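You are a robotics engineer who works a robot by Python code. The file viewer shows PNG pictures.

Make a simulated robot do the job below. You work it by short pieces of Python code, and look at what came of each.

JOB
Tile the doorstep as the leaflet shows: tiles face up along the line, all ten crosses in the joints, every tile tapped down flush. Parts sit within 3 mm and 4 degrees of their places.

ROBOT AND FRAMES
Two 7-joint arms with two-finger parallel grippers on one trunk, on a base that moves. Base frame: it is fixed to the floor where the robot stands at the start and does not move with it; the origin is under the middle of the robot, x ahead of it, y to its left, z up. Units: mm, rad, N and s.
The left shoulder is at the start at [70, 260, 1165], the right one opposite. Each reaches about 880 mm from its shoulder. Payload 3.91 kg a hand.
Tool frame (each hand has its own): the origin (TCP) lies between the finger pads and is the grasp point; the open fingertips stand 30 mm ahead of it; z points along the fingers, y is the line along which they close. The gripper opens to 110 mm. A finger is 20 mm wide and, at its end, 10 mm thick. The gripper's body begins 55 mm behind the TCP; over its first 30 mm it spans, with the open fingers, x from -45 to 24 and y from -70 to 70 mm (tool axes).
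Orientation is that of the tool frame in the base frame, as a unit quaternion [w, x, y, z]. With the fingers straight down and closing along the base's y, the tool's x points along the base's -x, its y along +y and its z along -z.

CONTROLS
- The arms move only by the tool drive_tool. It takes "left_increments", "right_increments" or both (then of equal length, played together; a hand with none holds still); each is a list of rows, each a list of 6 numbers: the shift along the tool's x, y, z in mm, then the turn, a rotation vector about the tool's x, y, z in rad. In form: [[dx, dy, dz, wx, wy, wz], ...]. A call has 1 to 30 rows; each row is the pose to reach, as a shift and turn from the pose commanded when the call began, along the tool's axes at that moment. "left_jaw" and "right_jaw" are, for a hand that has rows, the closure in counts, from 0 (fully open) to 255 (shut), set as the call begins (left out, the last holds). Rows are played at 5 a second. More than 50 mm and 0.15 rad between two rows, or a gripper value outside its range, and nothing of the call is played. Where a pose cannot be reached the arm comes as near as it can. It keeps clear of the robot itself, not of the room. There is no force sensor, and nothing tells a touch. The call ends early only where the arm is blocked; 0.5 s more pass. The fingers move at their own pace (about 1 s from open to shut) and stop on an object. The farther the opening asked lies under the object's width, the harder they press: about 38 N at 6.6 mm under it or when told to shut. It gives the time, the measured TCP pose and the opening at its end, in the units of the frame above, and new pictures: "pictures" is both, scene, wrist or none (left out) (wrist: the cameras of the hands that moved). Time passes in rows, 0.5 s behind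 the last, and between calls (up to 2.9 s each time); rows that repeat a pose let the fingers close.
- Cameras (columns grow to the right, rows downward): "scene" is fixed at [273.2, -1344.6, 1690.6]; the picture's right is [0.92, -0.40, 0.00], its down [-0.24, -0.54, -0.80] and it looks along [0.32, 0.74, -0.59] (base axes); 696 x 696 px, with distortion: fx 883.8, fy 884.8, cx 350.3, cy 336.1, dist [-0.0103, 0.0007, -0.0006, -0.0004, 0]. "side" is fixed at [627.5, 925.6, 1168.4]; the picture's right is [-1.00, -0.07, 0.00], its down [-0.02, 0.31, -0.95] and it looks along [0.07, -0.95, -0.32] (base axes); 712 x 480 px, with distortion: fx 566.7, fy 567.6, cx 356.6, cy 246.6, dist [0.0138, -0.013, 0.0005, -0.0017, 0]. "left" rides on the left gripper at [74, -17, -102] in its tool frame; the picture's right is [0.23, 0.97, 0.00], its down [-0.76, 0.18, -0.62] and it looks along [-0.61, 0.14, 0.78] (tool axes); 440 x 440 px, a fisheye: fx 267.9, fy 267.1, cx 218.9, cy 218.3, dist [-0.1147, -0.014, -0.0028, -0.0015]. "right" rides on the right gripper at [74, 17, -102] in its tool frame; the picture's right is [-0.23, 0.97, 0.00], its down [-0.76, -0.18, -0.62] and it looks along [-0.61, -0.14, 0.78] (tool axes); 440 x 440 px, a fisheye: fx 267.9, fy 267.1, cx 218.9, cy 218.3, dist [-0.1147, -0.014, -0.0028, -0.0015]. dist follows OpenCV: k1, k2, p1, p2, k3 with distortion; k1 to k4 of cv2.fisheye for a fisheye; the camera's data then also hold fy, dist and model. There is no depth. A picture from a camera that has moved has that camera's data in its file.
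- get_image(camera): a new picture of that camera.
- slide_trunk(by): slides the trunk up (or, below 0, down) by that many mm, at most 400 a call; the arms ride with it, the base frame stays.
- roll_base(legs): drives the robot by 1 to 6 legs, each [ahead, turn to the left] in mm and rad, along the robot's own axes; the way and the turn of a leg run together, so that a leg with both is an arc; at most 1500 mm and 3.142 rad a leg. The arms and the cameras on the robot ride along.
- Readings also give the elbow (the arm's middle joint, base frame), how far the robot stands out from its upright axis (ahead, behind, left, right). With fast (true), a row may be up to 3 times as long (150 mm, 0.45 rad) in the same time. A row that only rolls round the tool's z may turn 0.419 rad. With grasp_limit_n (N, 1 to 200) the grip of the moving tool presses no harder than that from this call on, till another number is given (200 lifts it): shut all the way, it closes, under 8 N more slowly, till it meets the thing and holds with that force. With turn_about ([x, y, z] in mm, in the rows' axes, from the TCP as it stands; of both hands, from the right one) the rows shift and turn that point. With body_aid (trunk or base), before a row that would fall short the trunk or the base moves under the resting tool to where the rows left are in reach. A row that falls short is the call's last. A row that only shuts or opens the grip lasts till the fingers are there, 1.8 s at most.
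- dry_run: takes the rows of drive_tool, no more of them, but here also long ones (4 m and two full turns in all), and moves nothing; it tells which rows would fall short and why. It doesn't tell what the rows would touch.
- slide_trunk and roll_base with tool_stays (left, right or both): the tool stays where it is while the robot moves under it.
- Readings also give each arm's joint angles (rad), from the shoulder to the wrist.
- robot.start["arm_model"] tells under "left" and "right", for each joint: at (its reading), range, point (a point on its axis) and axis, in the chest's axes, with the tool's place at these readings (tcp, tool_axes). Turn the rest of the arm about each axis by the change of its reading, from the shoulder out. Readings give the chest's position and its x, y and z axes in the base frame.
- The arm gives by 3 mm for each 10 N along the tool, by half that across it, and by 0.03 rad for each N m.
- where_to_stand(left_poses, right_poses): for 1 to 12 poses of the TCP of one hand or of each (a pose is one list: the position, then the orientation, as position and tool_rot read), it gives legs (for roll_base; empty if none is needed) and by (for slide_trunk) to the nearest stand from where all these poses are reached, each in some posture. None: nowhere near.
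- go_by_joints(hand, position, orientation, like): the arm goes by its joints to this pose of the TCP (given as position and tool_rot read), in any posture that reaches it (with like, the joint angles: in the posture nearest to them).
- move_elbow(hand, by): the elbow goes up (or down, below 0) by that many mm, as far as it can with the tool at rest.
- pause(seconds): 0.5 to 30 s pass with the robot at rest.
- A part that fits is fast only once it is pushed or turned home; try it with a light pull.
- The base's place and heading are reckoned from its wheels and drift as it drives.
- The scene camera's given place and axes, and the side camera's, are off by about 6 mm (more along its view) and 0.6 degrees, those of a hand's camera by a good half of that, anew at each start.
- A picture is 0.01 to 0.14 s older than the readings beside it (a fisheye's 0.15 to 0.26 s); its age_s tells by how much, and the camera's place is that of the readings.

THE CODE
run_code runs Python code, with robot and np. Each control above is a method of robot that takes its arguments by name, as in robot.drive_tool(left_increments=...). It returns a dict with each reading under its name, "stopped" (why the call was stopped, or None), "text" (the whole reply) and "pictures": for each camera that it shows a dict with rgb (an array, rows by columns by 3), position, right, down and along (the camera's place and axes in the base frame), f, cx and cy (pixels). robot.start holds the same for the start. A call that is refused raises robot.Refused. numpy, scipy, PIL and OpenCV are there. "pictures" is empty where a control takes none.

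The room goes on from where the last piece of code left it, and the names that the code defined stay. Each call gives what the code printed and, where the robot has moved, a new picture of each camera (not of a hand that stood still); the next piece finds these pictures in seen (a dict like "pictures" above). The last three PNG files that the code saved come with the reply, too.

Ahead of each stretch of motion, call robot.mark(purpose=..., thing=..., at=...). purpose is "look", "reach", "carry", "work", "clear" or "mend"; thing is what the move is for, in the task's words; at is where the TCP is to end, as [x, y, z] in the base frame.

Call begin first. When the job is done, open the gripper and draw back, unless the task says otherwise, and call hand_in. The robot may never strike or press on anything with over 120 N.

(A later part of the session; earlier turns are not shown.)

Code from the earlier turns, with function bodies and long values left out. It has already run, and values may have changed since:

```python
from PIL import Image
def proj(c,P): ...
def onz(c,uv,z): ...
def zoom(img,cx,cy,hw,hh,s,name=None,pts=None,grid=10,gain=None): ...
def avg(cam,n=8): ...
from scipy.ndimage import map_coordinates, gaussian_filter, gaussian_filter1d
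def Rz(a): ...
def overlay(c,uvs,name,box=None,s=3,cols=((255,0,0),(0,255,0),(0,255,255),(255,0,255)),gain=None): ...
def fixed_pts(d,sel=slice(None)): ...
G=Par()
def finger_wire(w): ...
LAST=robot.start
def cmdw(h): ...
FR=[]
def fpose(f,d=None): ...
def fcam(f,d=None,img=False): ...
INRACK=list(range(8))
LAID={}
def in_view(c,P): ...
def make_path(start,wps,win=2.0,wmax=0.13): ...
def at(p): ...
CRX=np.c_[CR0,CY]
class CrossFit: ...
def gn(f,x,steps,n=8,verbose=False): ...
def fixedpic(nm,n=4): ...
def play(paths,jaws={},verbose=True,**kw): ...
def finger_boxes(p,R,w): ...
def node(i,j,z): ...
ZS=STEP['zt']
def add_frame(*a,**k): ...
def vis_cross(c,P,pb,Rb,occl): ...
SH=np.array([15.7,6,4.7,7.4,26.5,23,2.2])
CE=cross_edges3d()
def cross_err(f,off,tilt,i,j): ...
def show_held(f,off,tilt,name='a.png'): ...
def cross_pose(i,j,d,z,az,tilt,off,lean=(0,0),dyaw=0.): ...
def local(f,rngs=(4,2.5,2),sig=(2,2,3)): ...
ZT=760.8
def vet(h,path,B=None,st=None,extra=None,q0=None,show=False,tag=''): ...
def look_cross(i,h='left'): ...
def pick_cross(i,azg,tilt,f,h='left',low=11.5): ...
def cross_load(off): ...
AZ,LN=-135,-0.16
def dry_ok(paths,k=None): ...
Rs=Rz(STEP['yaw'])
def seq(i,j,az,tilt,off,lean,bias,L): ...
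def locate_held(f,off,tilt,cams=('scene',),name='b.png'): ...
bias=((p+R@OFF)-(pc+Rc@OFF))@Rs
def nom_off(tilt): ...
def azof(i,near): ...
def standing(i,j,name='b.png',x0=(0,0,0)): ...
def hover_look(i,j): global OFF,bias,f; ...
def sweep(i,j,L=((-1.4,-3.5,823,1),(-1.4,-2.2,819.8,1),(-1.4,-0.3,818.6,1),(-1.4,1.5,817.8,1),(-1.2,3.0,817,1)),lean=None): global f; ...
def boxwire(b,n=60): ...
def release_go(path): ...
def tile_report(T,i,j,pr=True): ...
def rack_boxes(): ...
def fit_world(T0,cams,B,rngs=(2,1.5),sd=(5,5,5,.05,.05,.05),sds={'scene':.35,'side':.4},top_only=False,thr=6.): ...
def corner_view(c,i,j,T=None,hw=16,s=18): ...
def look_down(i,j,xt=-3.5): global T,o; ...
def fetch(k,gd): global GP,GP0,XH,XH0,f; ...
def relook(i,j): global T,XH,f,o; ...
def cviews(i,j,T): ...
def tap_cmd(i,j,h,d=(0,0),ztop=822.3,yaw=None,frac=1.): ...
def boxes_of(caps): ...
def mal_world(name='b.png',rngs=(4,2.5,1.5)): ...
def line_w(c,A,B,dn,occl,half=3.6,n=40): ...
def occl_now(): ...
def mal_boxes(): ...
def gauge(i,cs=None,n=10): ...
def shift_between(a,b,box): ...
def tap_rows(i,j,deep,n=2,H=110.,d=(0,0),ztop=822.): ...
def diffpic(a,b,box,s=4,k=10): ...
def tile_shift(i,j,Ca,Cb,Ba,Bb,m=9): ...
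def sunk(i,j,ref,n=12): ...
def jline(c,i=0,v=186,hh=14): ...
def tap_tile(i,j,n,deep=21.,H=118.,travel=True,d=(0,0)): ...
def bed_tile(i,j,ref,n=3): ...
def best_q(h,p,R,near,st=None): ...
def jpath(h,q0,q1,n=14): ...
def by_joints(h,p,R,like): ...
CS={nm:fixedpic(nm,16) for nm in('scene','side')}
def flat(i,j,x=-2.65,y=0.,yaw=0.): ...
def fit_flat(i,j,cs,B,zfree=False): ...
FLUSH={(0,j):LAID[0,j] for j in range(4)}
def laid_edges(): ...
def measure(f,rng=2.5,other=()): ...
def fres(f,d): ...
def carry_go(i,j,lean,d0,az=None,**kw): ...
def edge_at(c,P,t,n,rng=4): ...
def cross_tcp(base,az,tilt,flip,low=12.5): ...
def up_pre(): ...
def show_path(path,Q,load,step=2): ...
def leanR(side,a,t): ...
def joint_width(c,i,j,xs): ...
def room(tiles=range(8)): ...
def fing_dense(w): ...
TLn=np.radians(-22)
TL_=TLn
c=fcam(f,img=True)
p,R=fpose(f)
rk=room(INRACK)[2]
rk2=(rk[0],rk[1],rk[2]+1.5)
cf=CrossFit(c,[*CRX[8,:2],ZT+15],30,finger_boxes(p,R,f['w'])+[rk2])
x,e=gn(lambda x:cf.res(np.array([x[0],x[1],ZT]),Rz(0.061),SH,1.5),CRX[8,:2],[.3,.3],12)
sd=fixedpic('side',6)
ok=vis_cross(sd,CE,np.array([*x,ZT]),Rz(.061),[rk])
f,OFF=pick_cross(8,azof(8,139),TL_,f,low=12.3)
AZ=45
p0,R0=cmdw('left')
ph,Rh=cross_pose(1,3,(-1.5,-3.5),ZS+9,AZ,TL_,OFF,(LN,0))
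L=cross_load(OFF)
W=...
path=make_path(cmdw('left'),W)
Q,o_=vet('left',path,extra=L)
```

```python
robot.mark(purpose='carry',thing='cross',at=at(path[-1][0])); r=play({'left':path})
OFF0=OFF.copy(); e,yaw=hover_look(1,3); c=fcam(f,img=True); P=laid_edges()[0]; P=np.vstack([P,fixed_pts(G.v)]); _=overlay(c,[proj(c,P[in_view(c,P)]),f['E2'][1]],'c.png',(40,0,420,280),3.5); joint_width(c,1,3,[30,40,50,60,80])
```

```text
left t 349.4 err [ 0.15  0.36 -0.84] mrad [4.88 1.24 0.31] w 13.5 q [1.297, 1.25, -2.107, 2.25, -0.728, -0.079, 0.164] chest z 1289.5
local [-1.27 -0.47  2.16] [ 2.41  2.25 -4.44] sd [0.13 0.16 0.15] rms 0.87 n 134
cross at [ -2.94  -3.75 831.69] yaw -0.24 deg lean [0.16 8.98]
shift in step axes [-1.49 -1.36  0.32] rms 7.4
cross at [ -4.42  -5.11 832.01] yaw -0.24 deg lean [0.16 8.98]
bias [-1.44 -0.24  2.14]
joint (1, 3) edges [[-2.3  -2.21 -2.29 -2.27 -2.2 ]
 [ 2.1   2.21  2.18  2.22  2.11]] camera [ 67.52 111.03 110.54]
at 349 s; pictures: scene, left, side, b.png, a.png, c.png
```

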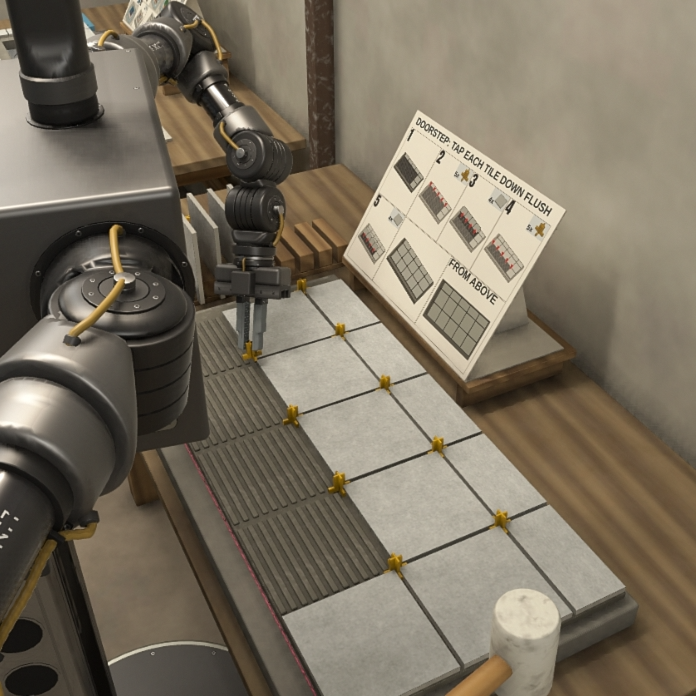

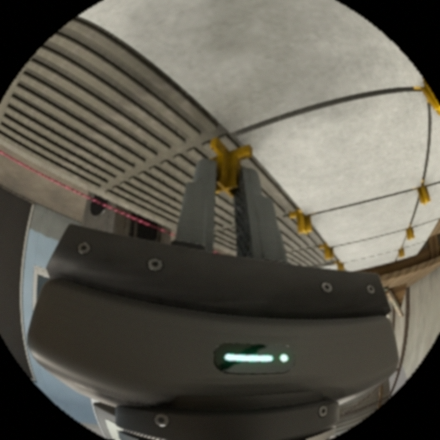

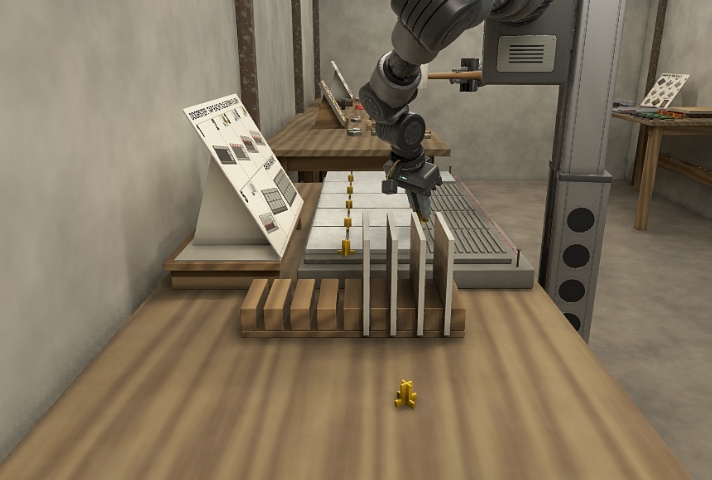

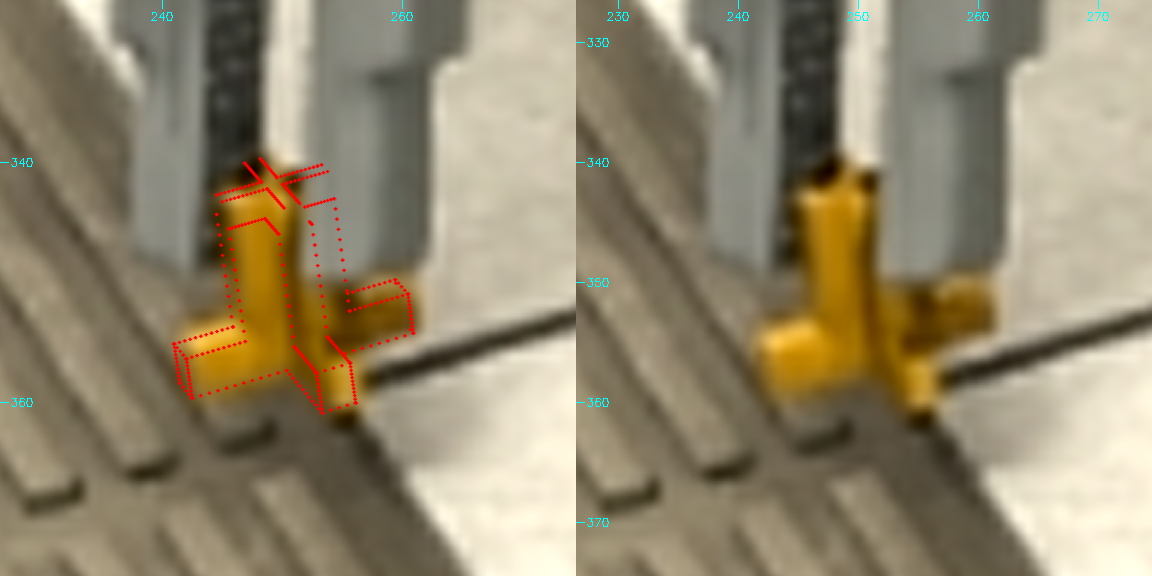

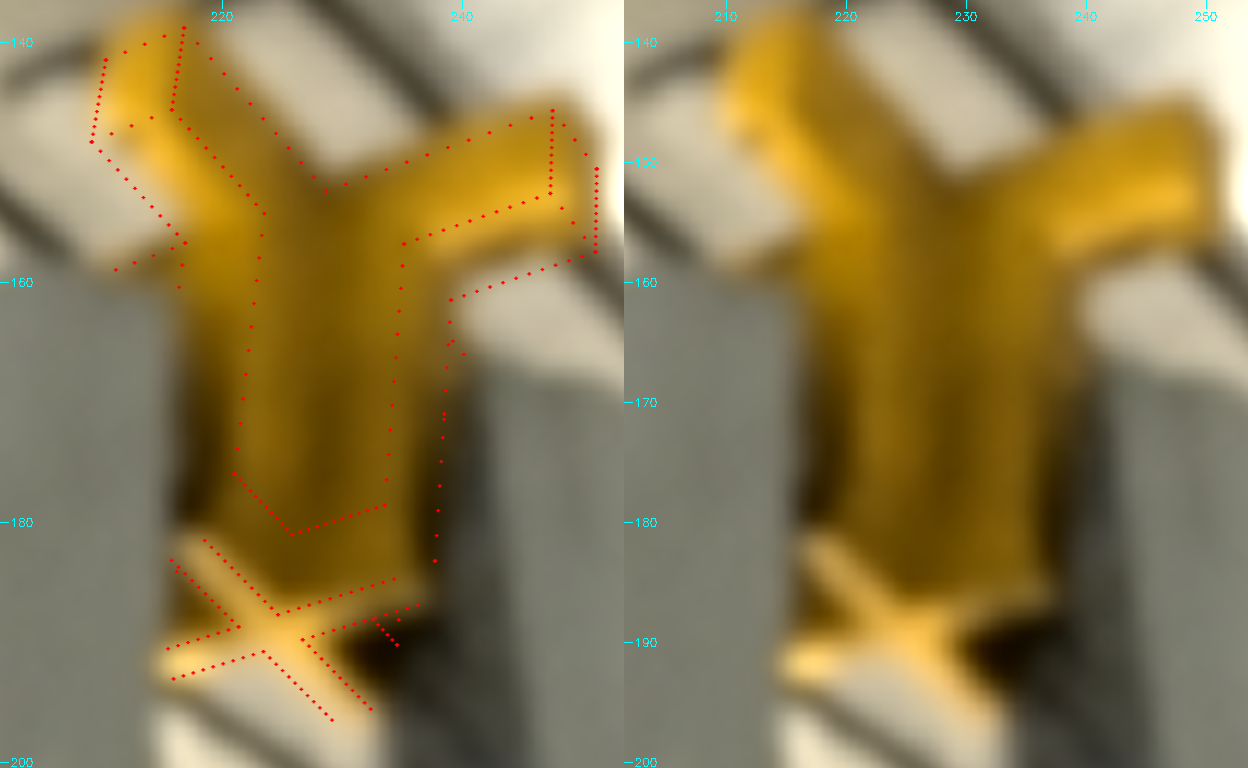

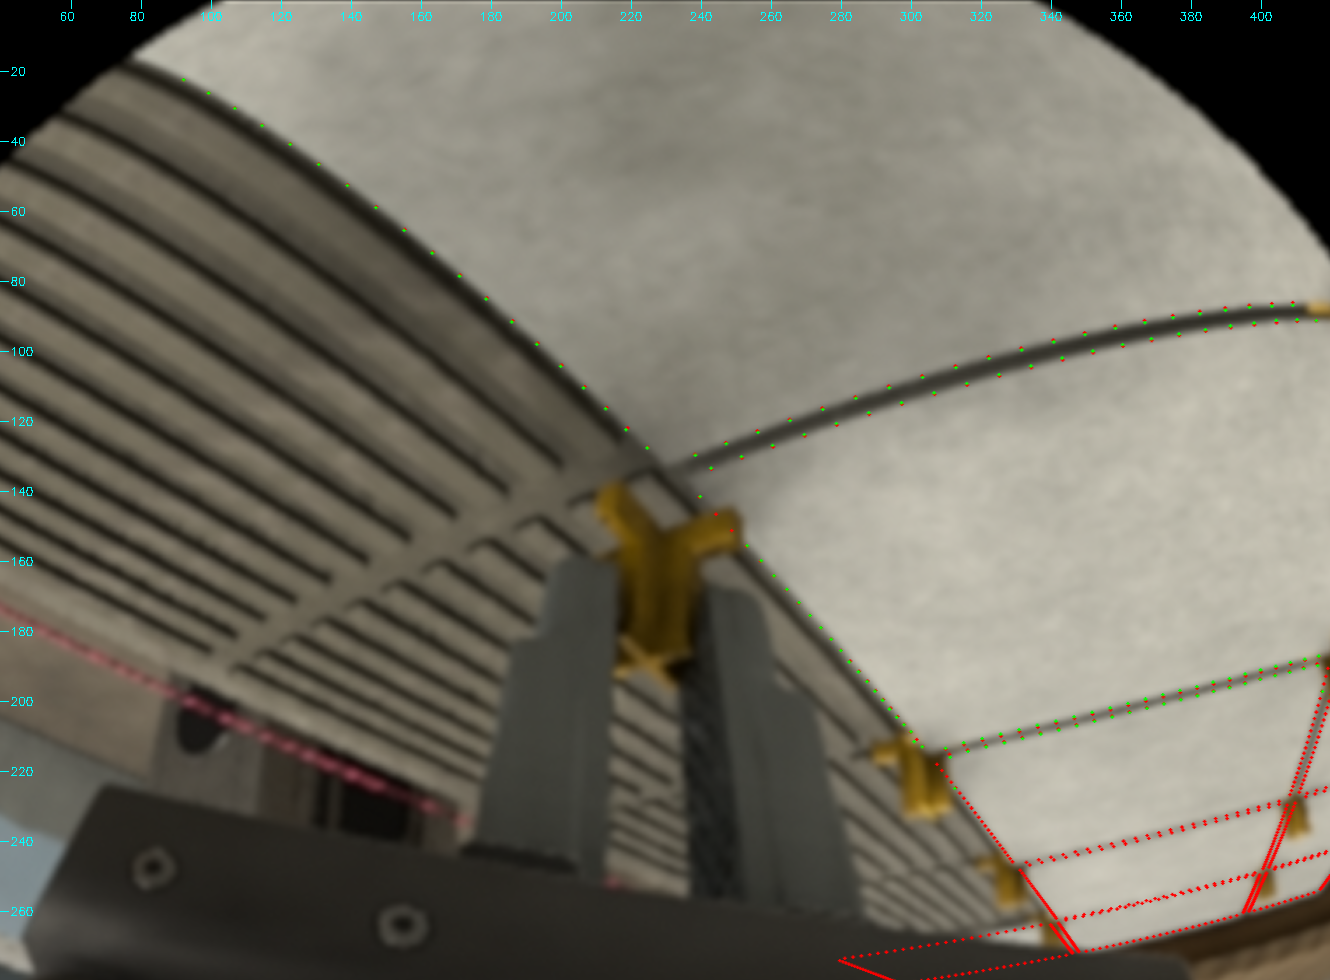

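```python
OFF=0.6*OFF+0.4*OFF0; Cpre={nm:fixedpic(nm,12) for nm in('scene','side')}; Bpre=occl_now()
e,yaw=sweep(1,3,((-1.8,-3.7,823,1),(-1.8,-2.4,819.8,1),(-1.8,-0.6,818.6,1),(-1.8,1.0,817.8,1),(-1.6,2.4,817,1)))
c=fcam(f,img=True); joint_width(c,1,3,[30,40,50,60,80]); Image.fromarray(zoom(c['rgb'],228,165,55,45,9,gain=1)).save('a.png')
```

```text
left t 350.6 err [-0.91 -1.75  5.54] mrad [-17.17  -0.28  -3.14] w 13.5 q [1.264, 1.255, -2.108, 2.199, -0.693, -0.042, 0.101] chest z 1290.3
local [-1.23 -4.02  5.17] [-14.94   2.15  -8.98] sd [0.13 0.19 0.15] rms 0.96 n 124
cross at [ -1.91  -1.85 820.23] yaw -0.48 deg lean [0.26 9.96]
shift in step axes [-0.63  0.83  1.79] rms 6.2
cross at [ -2.54  -1.02 822.02] yaw -0.48 deg lean [0.26 9.96]
joint (1, 3) edges [[-2.06 -2.12 -2.17 -2.15 -2.11]
 [ 2.11  2.08  2.14  2.14  2.12]] camera [ 70.07 115.11  96.8 ]
at 351 s; pictures: scene, left, side, b.png, a.png
```

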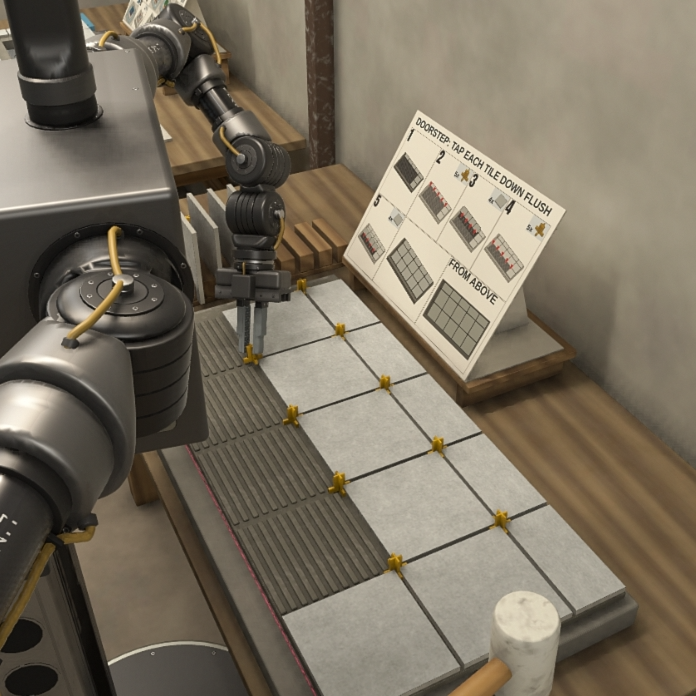

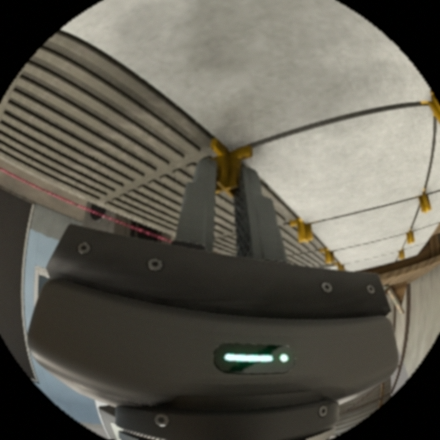

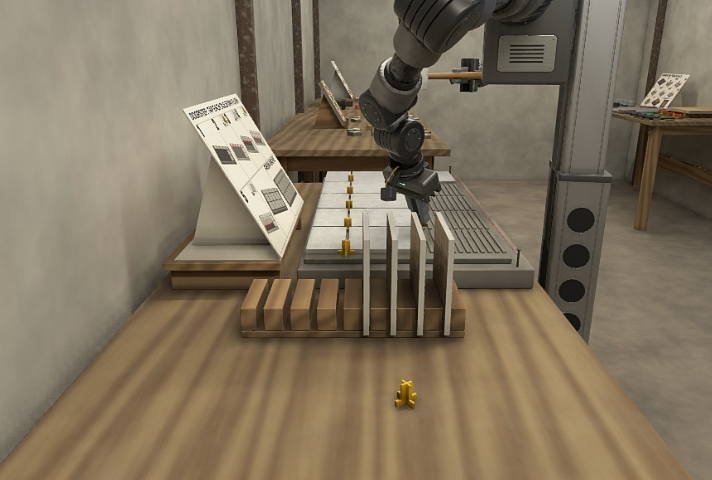

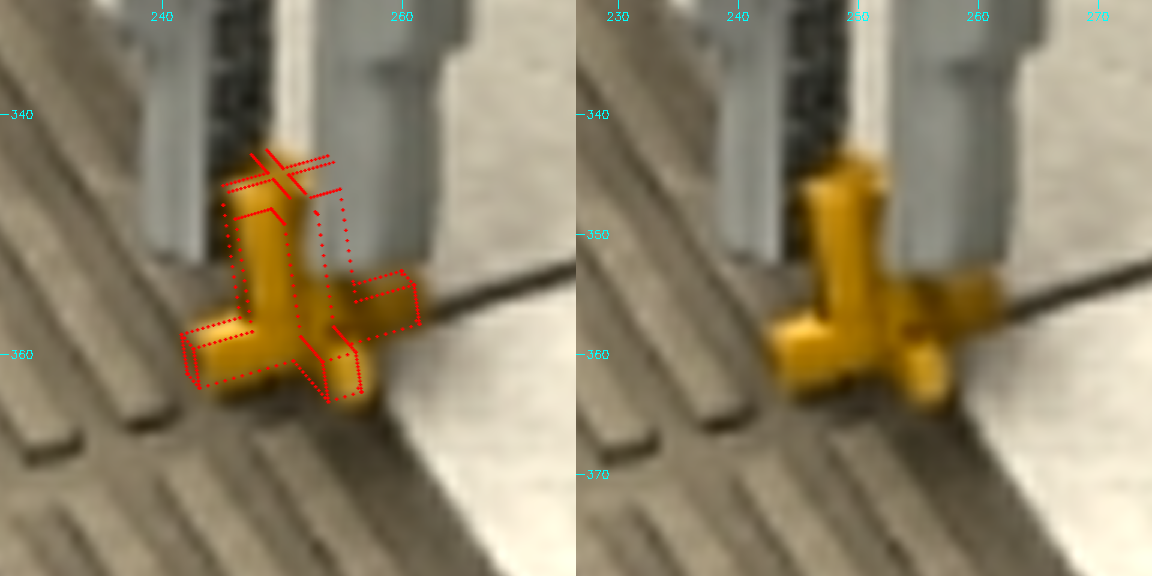

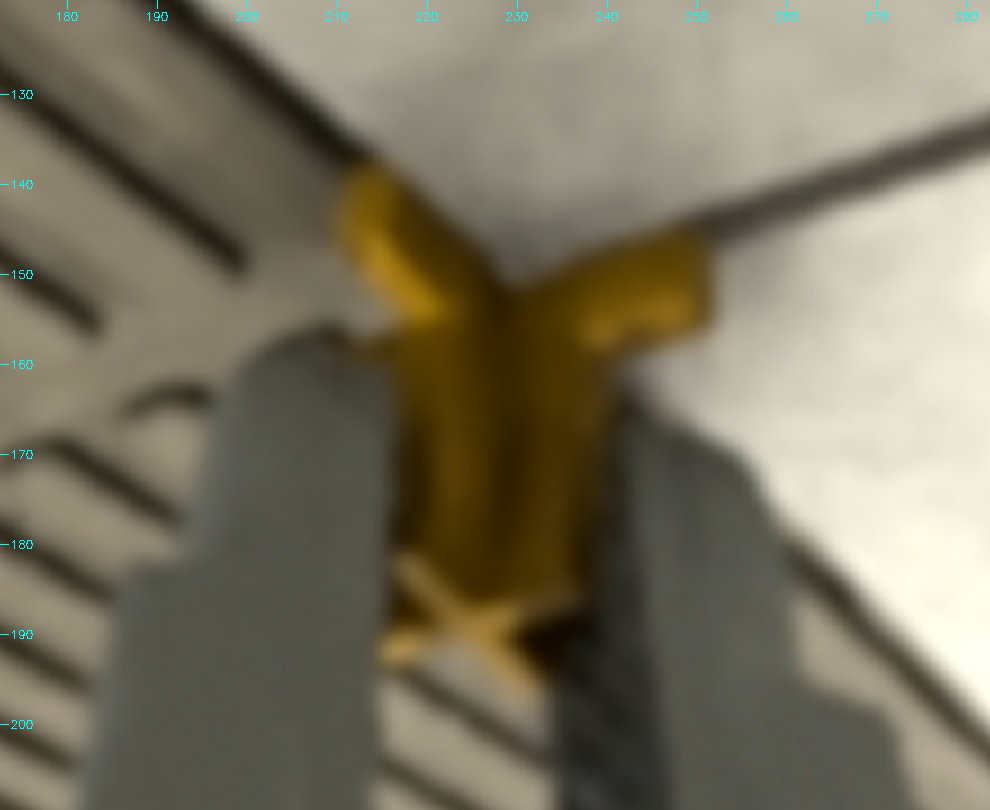

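```python
Cn={nm:fixedpic(nm,16) for nm in('scene','side')}; Bn=occl_now()
for j in(2,3): tile_shift(0,j,Cpre,Cn,Bpre,Bn)
for j in range(4): tile_shift(0,j,CS,Cn,Bpre,Bn)
from scipy.special import erf
from scipy.optimize import least_squares
def joint_fit(c,i,j,x0,x1,half=9.):
    "blur-free width of a joint: box profile in linear light, sampled on the tile plane"
    g=(np.asarray(c['rgb'],float)/255)**2.2@[.3,.5,.2]; ys=np.arange(-half,half+.01,.2); xs=np.linspace(x0,x1,25)
    P=np.array([node(i,j,ZS)+Rs@[x,y,0] for x in xs for y in ys]); uv=proj(c,P); pr=map_coordinates(g,[uv[:,1],uv[:,0]],order=3).reshape(len(xs),-1).mean(0)
    m=lambda p:p[2]+(p[3]-p[2])*.5*(1+erf((p[0]-ys)/p[5]/1.414))+(p[4]-p[2])*.5*(1+erf((ys-p[1])/p[5]/1.414))
    s=least_squares(lambda p:m(p)-pr,[-2.5,2.5,pr.min(),pr[0],pr[-1],.8]).x; print((i,j),x0,x1,'edges %.2f %.2f width %.2f dark %.2f blur %.2f'%(s[0],s[1],s[1]-s[0],s[2]/s[3],s[5])); return s
for a,b in((24,45),(45,80),(80,125)): joint_fit(c,1,3,a,b)
for g in FR[-14:]:
    p_=fpose(g)[0]
    for j in range(4):
        if np.linalg.norm(p_[:2]-node(1,j,0)[:2])<30:
            cc=fcam(g,img=True); d=(cc['position']-node(1,j,ZS))@Rs; print(g['key'],d.round(),end=' '); joint_fit(cc,1,j,*((24,45) if d[0]>40 else (42,52)),half=8.)
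```

```text
(0, 2) shift px [-0.02 -0.  ] n 4780 -> sunk -0.02, x -0.04 (y=0); pure sinking would be [0.02 0.5 ] per mm; x [ 0.57 -0.18] y [-0.27 -0.35]
(0, 3) shift px [ 0.01 -0.  ] n 1271 -> sunk 0.00, x 0.01 (y=0); pure sinking would be [0.02 0.48] per mm; x [ 0.54 -0.16] y [-0.25 -0.31]
(0, 0) shift px [-0.01  0.02] n 4847 -> sunk 0.03, x -0.02 (y=0); pure sinking would be [-0.03  0.52] per mm; x [ 0.65 -0.26] y [-0.38 -0.5 ]
(0, 1) shift px [ 0.21 -0.17] n 4825 -> sunk -0.20, x 0.34 (y=0); pure sinking would be [-0.    0.51] per mm; x [ 0.61 -0.21] y [-0.32 -0.42]
(0, 2) shift px [ 0.2  -0.19] n 4780 -> sunk -0.25, x 0.36 (y=0); pure sinking would be [0.02 0.5 ] per mm; x [ 0.57 -0.18] y [-0.27 -0.35]
(0, 3) shift px [-0.03 -0.06] n 1271 -> sunk -0.13, x -0.05 (y=0); pure sinking would be [0.02 0.48] per mm; x [ 0.54 -0.16] y [-0.25 -0.31]
(1, 3) 24 45 edges -2.55 2.39 width 4.95 dark 0.09 blur 1.04
(1, 3) 45 80 edges -2.57 2.41 width 4.98 dark 0.09 blur 0.97
(1, 3) 80 125 edges -2.53 2.48 width 5.01 dark 0.07 blur 0.90
f98 [ 55. 100. 130.] (1, 1) 24 45 edges -2.80 3.60 width 6.40 dark 0.07 blur 0.85
f99 [ 56. 106. 114.] (1, 1) 24 45 edges -3.20 4.02 width 7.22 dark 0.08 blur 0.85
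f100 [ 60.  85. 122.] (1, 1) 24 45 edges -2.82 3.75 width 6.57 dark 0.09 blur 0.72
f103 [ 10.   8. 186.] (1, 2) 42 52 edges -2.09 2.81 width 4.90 dark 0.01 blur 0.74
f104 [ 10.  15. 174.] (1, 2) 42 52 edges -2.04 4.53 width 6.57 dark 0.02 blur 0.86
f105 [ 12. -16. 168.] (1, 2) 42 52 edges -3.35 2.86 width 6.21 dark 0.01 blur 0.78
f106 [ 12. -17. 166.] (1, 2) 42 52 edges -2.43 3.07 width 5.50 dark 0.01 blur 0.74
f109 [ 68. 111. 111.] (1, 3) 24 45 edges -2.64 2.45 width 5.10 dark 0.10 blur 0.98
f110 [ 70. 115.  97.] (1, 3) 24 45 edges -2.55 2.40 width 4.95 dark 0.09 blur 1.03
at 351 s; pictures: none, as the robot has not moved
```

```python
e,yaw=sweep(1,3,((-1.6,2.5,819.4,1),(-1.6,2.9,819.0,1),(-1.6,2.7,817.4,1)))
c=fcam(f,img=True); joint_fit(c,1,3,24,45); Image.fromarray(zoom(c['rgb'],228,165,55,45,9,gain=1)).save('a.png')
```

```text
left t 351.6 err [-1.04 -0.76 -1.26] mrad [-0.14  0.88 -0.19] w 13.5 q [1.257, 1.244, -2.108, 2.196, -0.696, -0.059, 0.112] chest z 1290.3
local [-1.42 -2.03  0.01] [ 1.84 -1.94 -4.26] sd [0.14 0.23 0.16] rms 1.09 n 113
cross at [ -1.67   1.11 815.23] yaw -0.26 deg lean [-0.08  9.03]
shift in step axes [0.39 1.35 1.05] rms 6.6
cross at [ -1.28   2.46 816.29] yaw -0.26 deg lean [-0.08  9.03]
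(1, 3) 24 45 edges -3.20 5.26 width 8.46 dark 0.09 blur 1.05
at 352 s; pictures: scene, left, side, b.png, a.png
```

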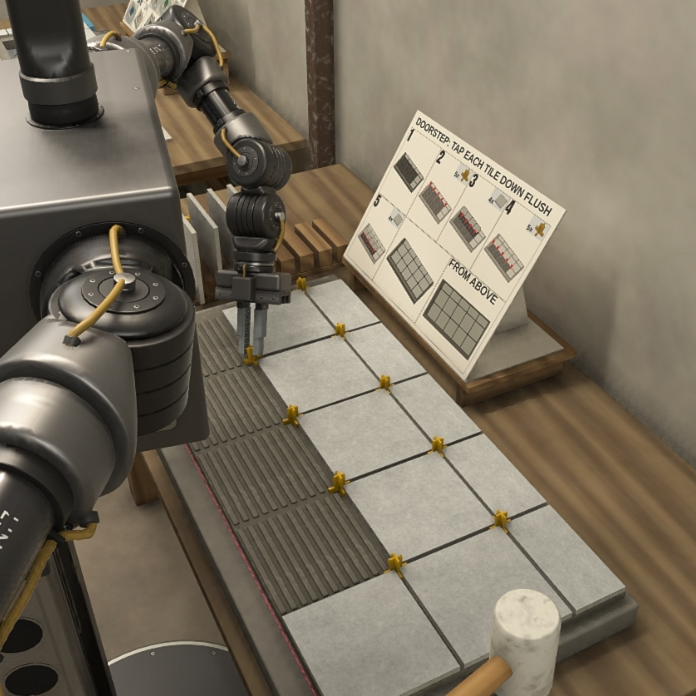

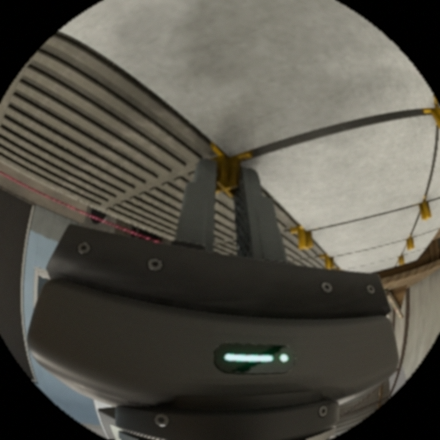

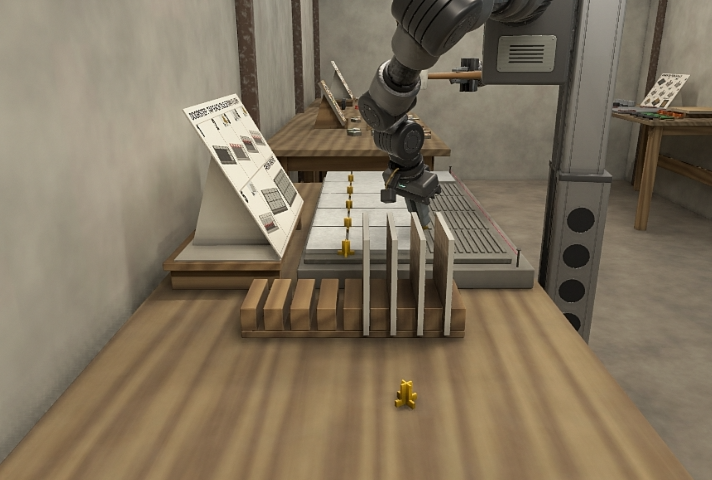

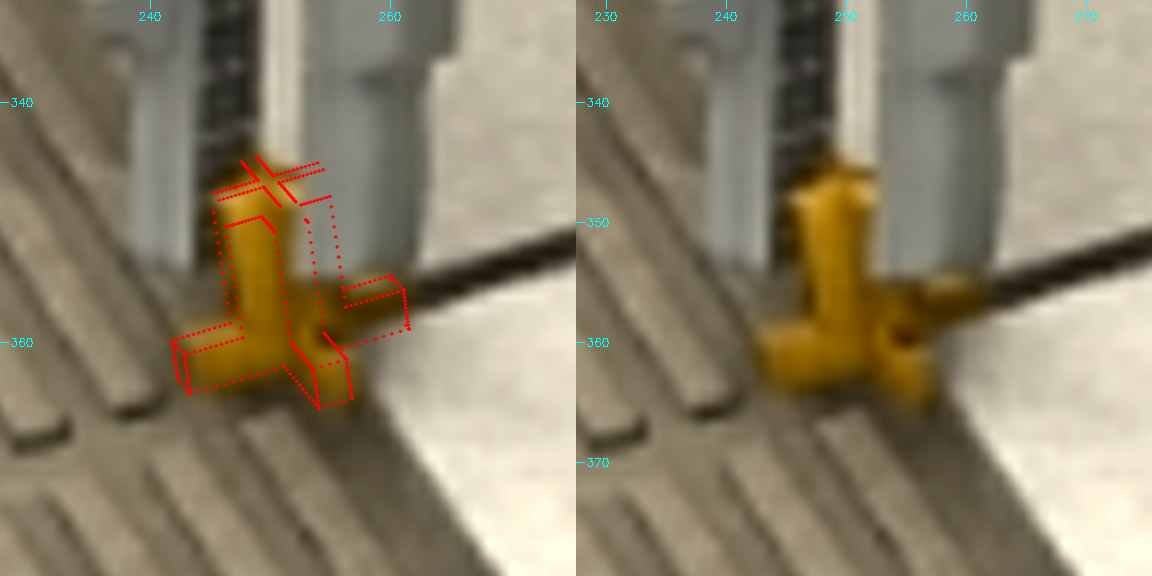

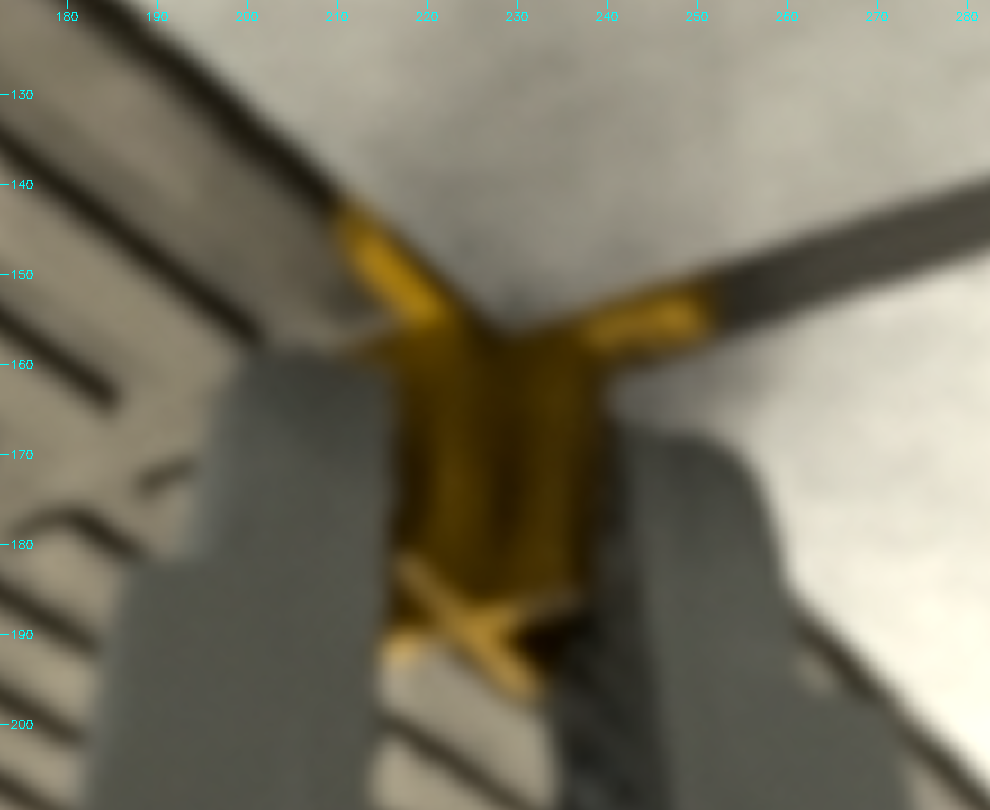

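```python
for a,b in((24,45),(45,80),(80,125)): joint_fit(c,1,3,a,b,half=11.)
Cn={nm:fixedpic(nm,16) for nm in('scene','side')}; Bn=occl_now()
def refit(i,j,cs,B,T0=None):
    T,ms,Q=fit_world(T0 or FLUSH[i,j],{'scene':cs['scene']},B,(2.5,1.5,1.5),(3,3,.02,.0002,.0002,.04),top_only=True); o=tile_report(T,i,j,False)
    print((i,j),'x %.2f y %.2f yaw %.1f mrad rms %.2f'%(o['xt'].mean(),o['y'],o['yaw']*1000,Q.rms),[int(m[0].sum()) for m in ms.values()]); return T
for j in range(4): tile_shift(0,j,CS,Cn,Bpre,Bn); Tj=refit(0,j,Cn,Bn)
Image.fromarray(np.vstack([corner_view(Cn['side'],0,4,None,16,14),corner_view(Cn['scene'],0,4,None,16,14),corner_view(Cn['scene'],0,3,None,16,14)])).save('c.png')
```

```text
(1, 3) 24 45 edges -3.20 5.25 width 8.46 dark 0.09 blur 1.06
(1, 3) 45 80 edges -3.30 4.95 width 8.25 dark 0.10 blur 1.02
(1, 3) 80 125 edges -3.40 4.48 width 7.88 dark 0.06 blur 0.93
(0, 0) shift px [-0.01  0.02] n 4847 -> sunk 0.03, x -0.02 (y=0); pure sinking would be [-0.03  0.52] per mm; x [ 0.65 -0.26] y [-0.38 -0.5 ]
(0, 0) x -2.20 y 0.37 yaw 2.6 mrad rms 0.42 [62]
(0, 1) shift px [ 0.2  -0.17] n 4825 -> sunk -0.19, x 0.33 (y=0); pure sinking would be [-0.    0.51] per mm; x [ 0.61 -0.21] y [-0.32 -0.42]
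(0, 1) x -2.30 y 0.63 yaw -1.8 mrad rms 0.48 [55]
(0, 2) shift px [ 0.2  -0.19] n 4780 -> sunk -0.25, x 0.35 (y=0); pure sinking would be [0.02 0.5 ] per mm; x [ 0.57 -0.18] y [-0.27 -0.35]
(0, 2) x -2.14 y 0.69 yaw 1.4 mrad rms 0.30 [52]
(0, 3) shift px [-0.54 -1.06] n 1247 -> sunk -2.49, x -0.91 (y=0); pure sinking would be [0.02 0.48] per mm; x [ 0.54 -0.16] y [-0.25 -0.31]
(0, 3) x -2.65 y -4.60 yaw -1.0 mrad rms 0.42 [31]
at 352 s; pictures: c.png
```

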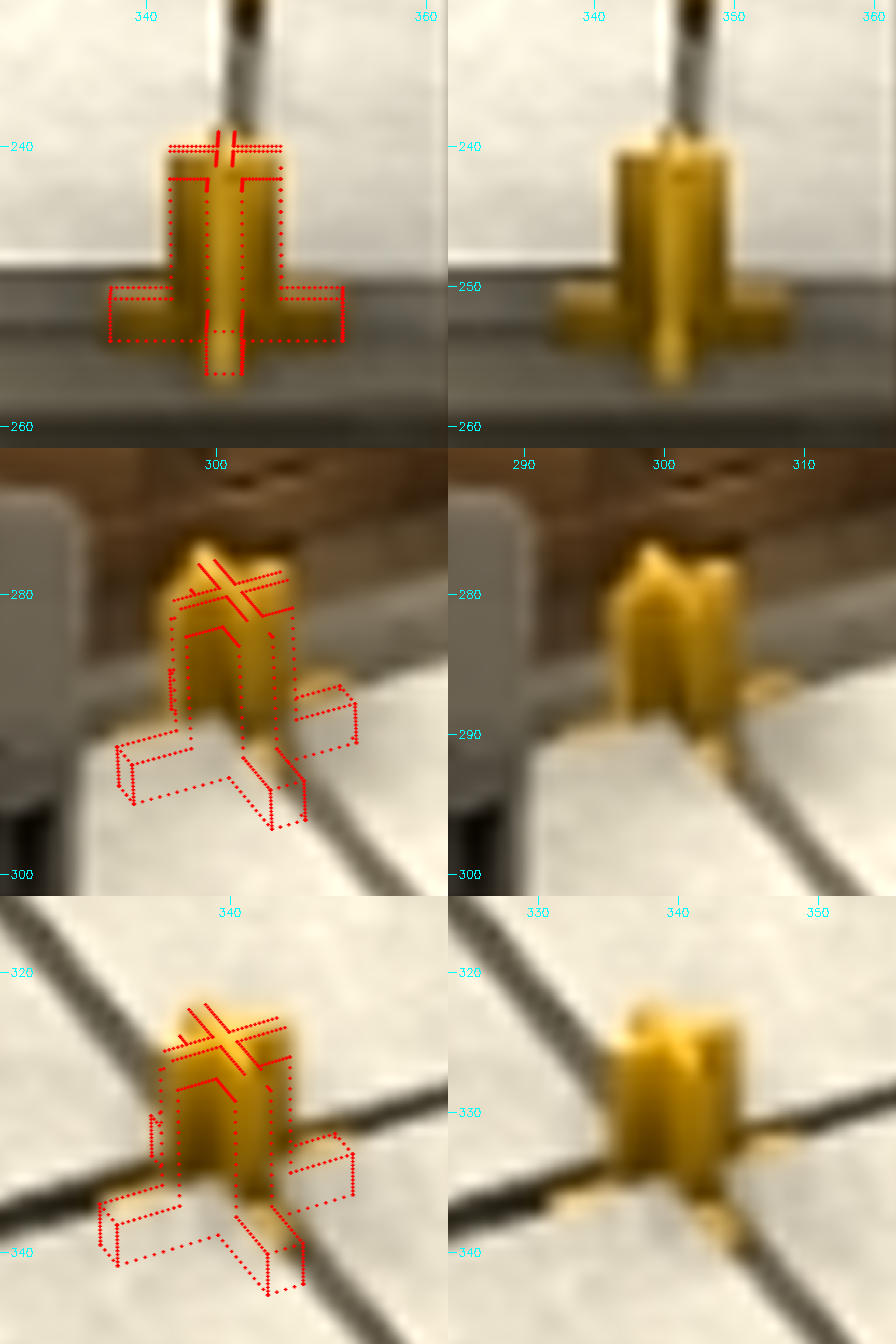

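```python
for j in(0,1,2): FLUSH[0,j]=LAID[0,j]=refit(0,j,Cn,Bn)
FLUSH[0,3]=LAID[0,3]=refit(0,3,Cn,Bn,flat(0,3,-2.8,3.2,-0.004))
f=add_frame('left',avg('left',4),LAST['left_grip_width']+1); local(f); cross_err(f,OFF,TL_,1,3); c=fcam(f,img=True); joint_fit(c,1,3,24,45,11.)
e,yaw=sweep(1,3,((-0.8,1.6,816.2,0.75),(0,0.6,815.2,0.45),(0.6,0.0,814.0,0.2),(0.9,-0.1,812.8,0.05),(0.9,0,811.8,0)))
c=fcam(f,img=True); joint_fit(c,1,3,24,45,11.); Image.fromarray(zoom(c['rgb'],228,165,55,45,9,gain=1)).save('a.png')
```

```text
(0, 0) x -2.20 y 0.37 yaw 2.6 mrad rms 0.42 [62]
(0, 1) x -2.30 y 0.63 yaw -1.8 mrad rms 0.48 [55]
(0, 2) x -2.14 y 0.69 yaw 1.4 mrad rms 0.30 [52]
(0, 3) x -2.60 y 2.33 yaw -5.7 mrad rms 0.13 [30]
local [-0.55 -0.95  0.27] [-0.13  2.6  -6.12] sd [0.13 0.2  0.16] rms 0.91 n 116
cross at [ -0.96   2.07 815.54] yaw -0.33 deg lean [0.2  9.13]
(1, 3) 24 45 edges -2.50 6.00 width 8.50 dark 0.09 blur 1.07
left t 352.9 err [-2.06  0.78  4.27] mrad [-2.16  9.76 -6.63] w 13.5 q [1.3, 1.127, -2.105, 2.239, -0.84, -0.178, 0.326] chest z 1291.1
local [-2.58  1.28  4.65] [  0.63  12.18 -11.68] sd [0.17 0.23 0.26] rms 0.76 n 78
cross at [ -0.74   1.83 814.37] yaw -0.67 deg lean [ 0.69 -0.09]
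shift in step axes [-0.41  1.25  0.54] rms 7.8
cross at [ -1.15   3.08 814.91] yaw -0.67 deg lean [ 0.69 -0.09]
(1, 3) 24 45 edges -2.37 6.05 width 8.42 dark 0.16 blur 0.83
at 353 s; pictures: scene, left, side, b.png, a.png
```

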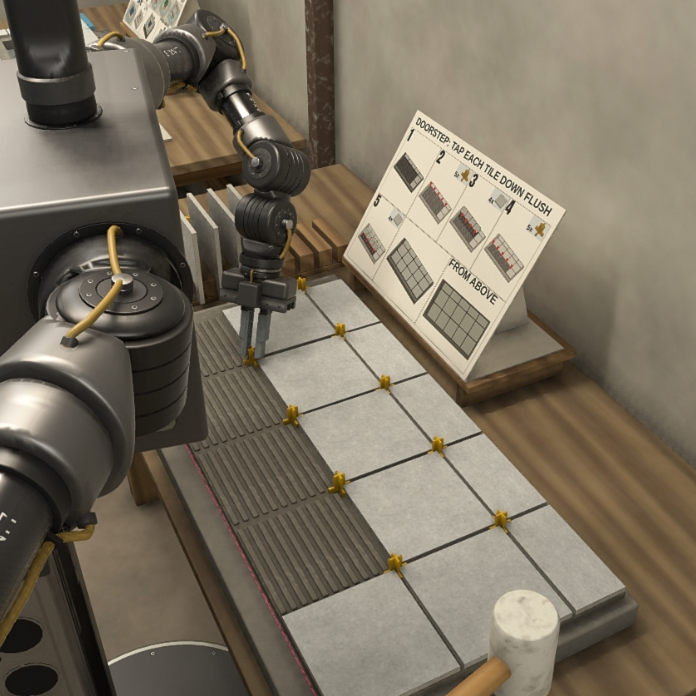

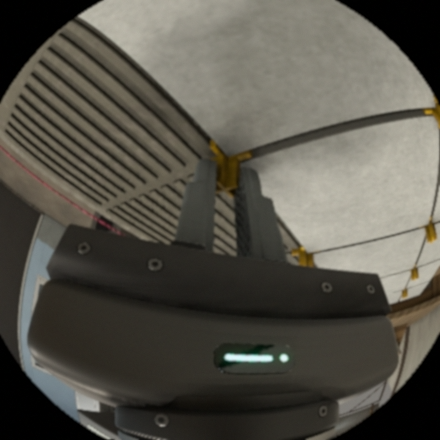

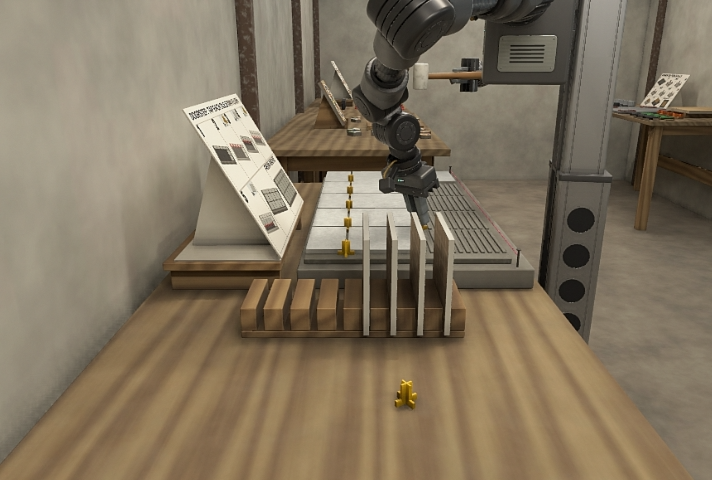

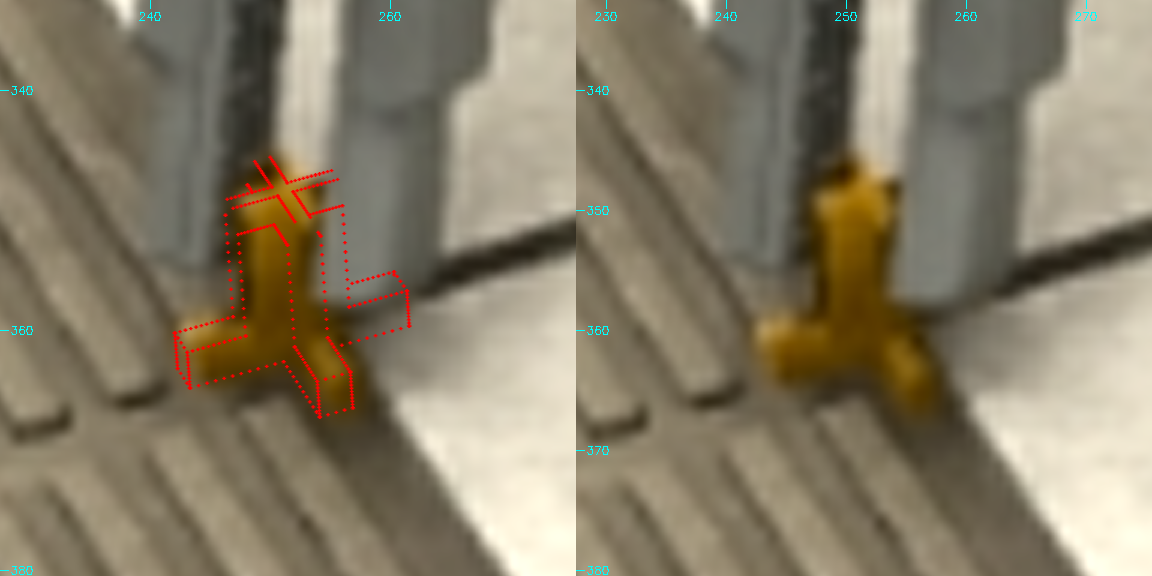

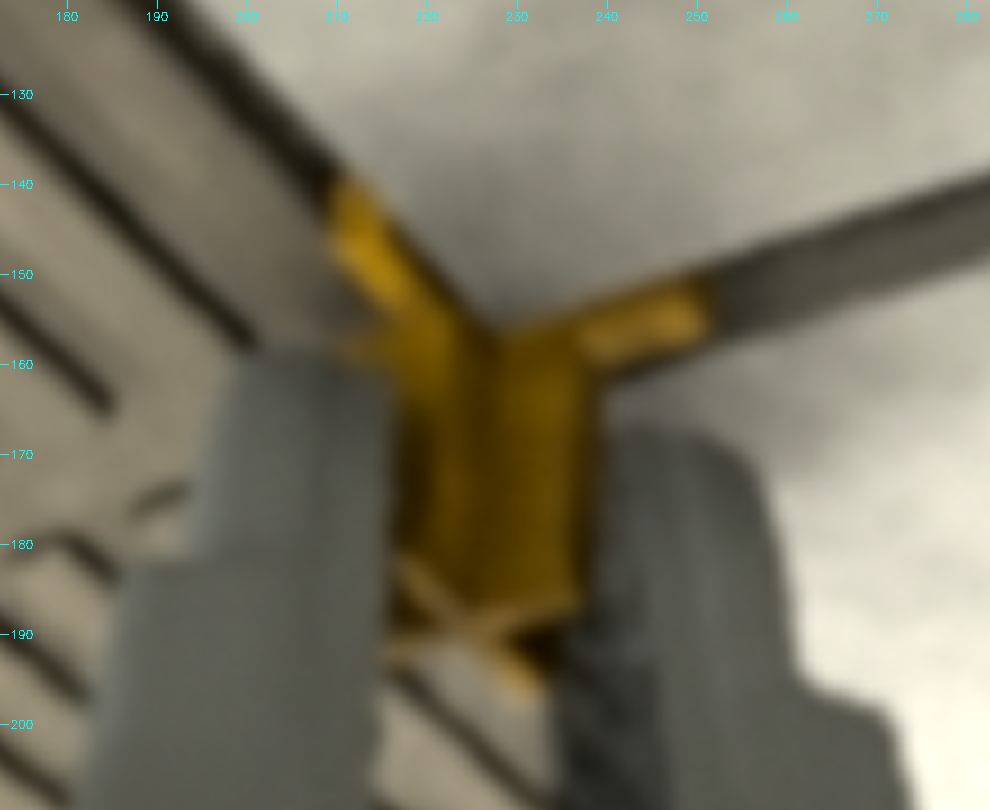

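```python
def mend_sweep(i,j,L):
    global f
    path=seq(i,j,AZ,TL_,OFF,(LN,0),bias,L); robot.mark(purpose='mend',thing='cross',at=at(path[-1][0])); r=play({'left':path})
    f=add_frame('left',avg('left',4),LAST['left_grip_width']+1); local(f); cross_err(f,OFF,TL_,i,j); o2=locate_held(f,OFF,TL_); return cross_err(f,o2,TL_,i,j)
e,yaw=mend_sweep(1,3,((0.2,0.3,815.3,0),(0.2,0.1,817.5,0),(0.4,0.0,817.0,0),(0.6,0.1,814.6,0),(0.8,0.2,812.4,0)))
c=fcam(f,img=True); joint_fit(c,1,3,24,45,11.); Image.fromarray(zoom(c['rgb'],228,165,55,45,9,gain=1)).save('a.png')
```

```text
left t 354.3 err [-1.11 -1.49  0.57] mrad [-2.99 -0.02 -4.96] w 13.5 q [1.286, 1.127, -2.103, 2.243, -0.826, -0.199, 0.319] chest z 1290.7
local [-2.24 -0.23  1.54] [ -3.06   1.96 -10.64] sd [0.17 0.23 0.25] rms 0.80 n 78
cross at [ -0.16   0.3  811.82] yaw -0.61 deg lean [0.12 0.17]
shift in step axes [-0.7   0.63  0.77] rms 7.2
cross at [ -0.86   0.92 812.59] yaw -0.61 deg lean [0.12 0.17]
(1, 3) 24 45 edges -2.18 5.82 width 8.00 dark 0.18 blur 0.80
at 354 s; pictures: scene, side, b.png, a.png
```

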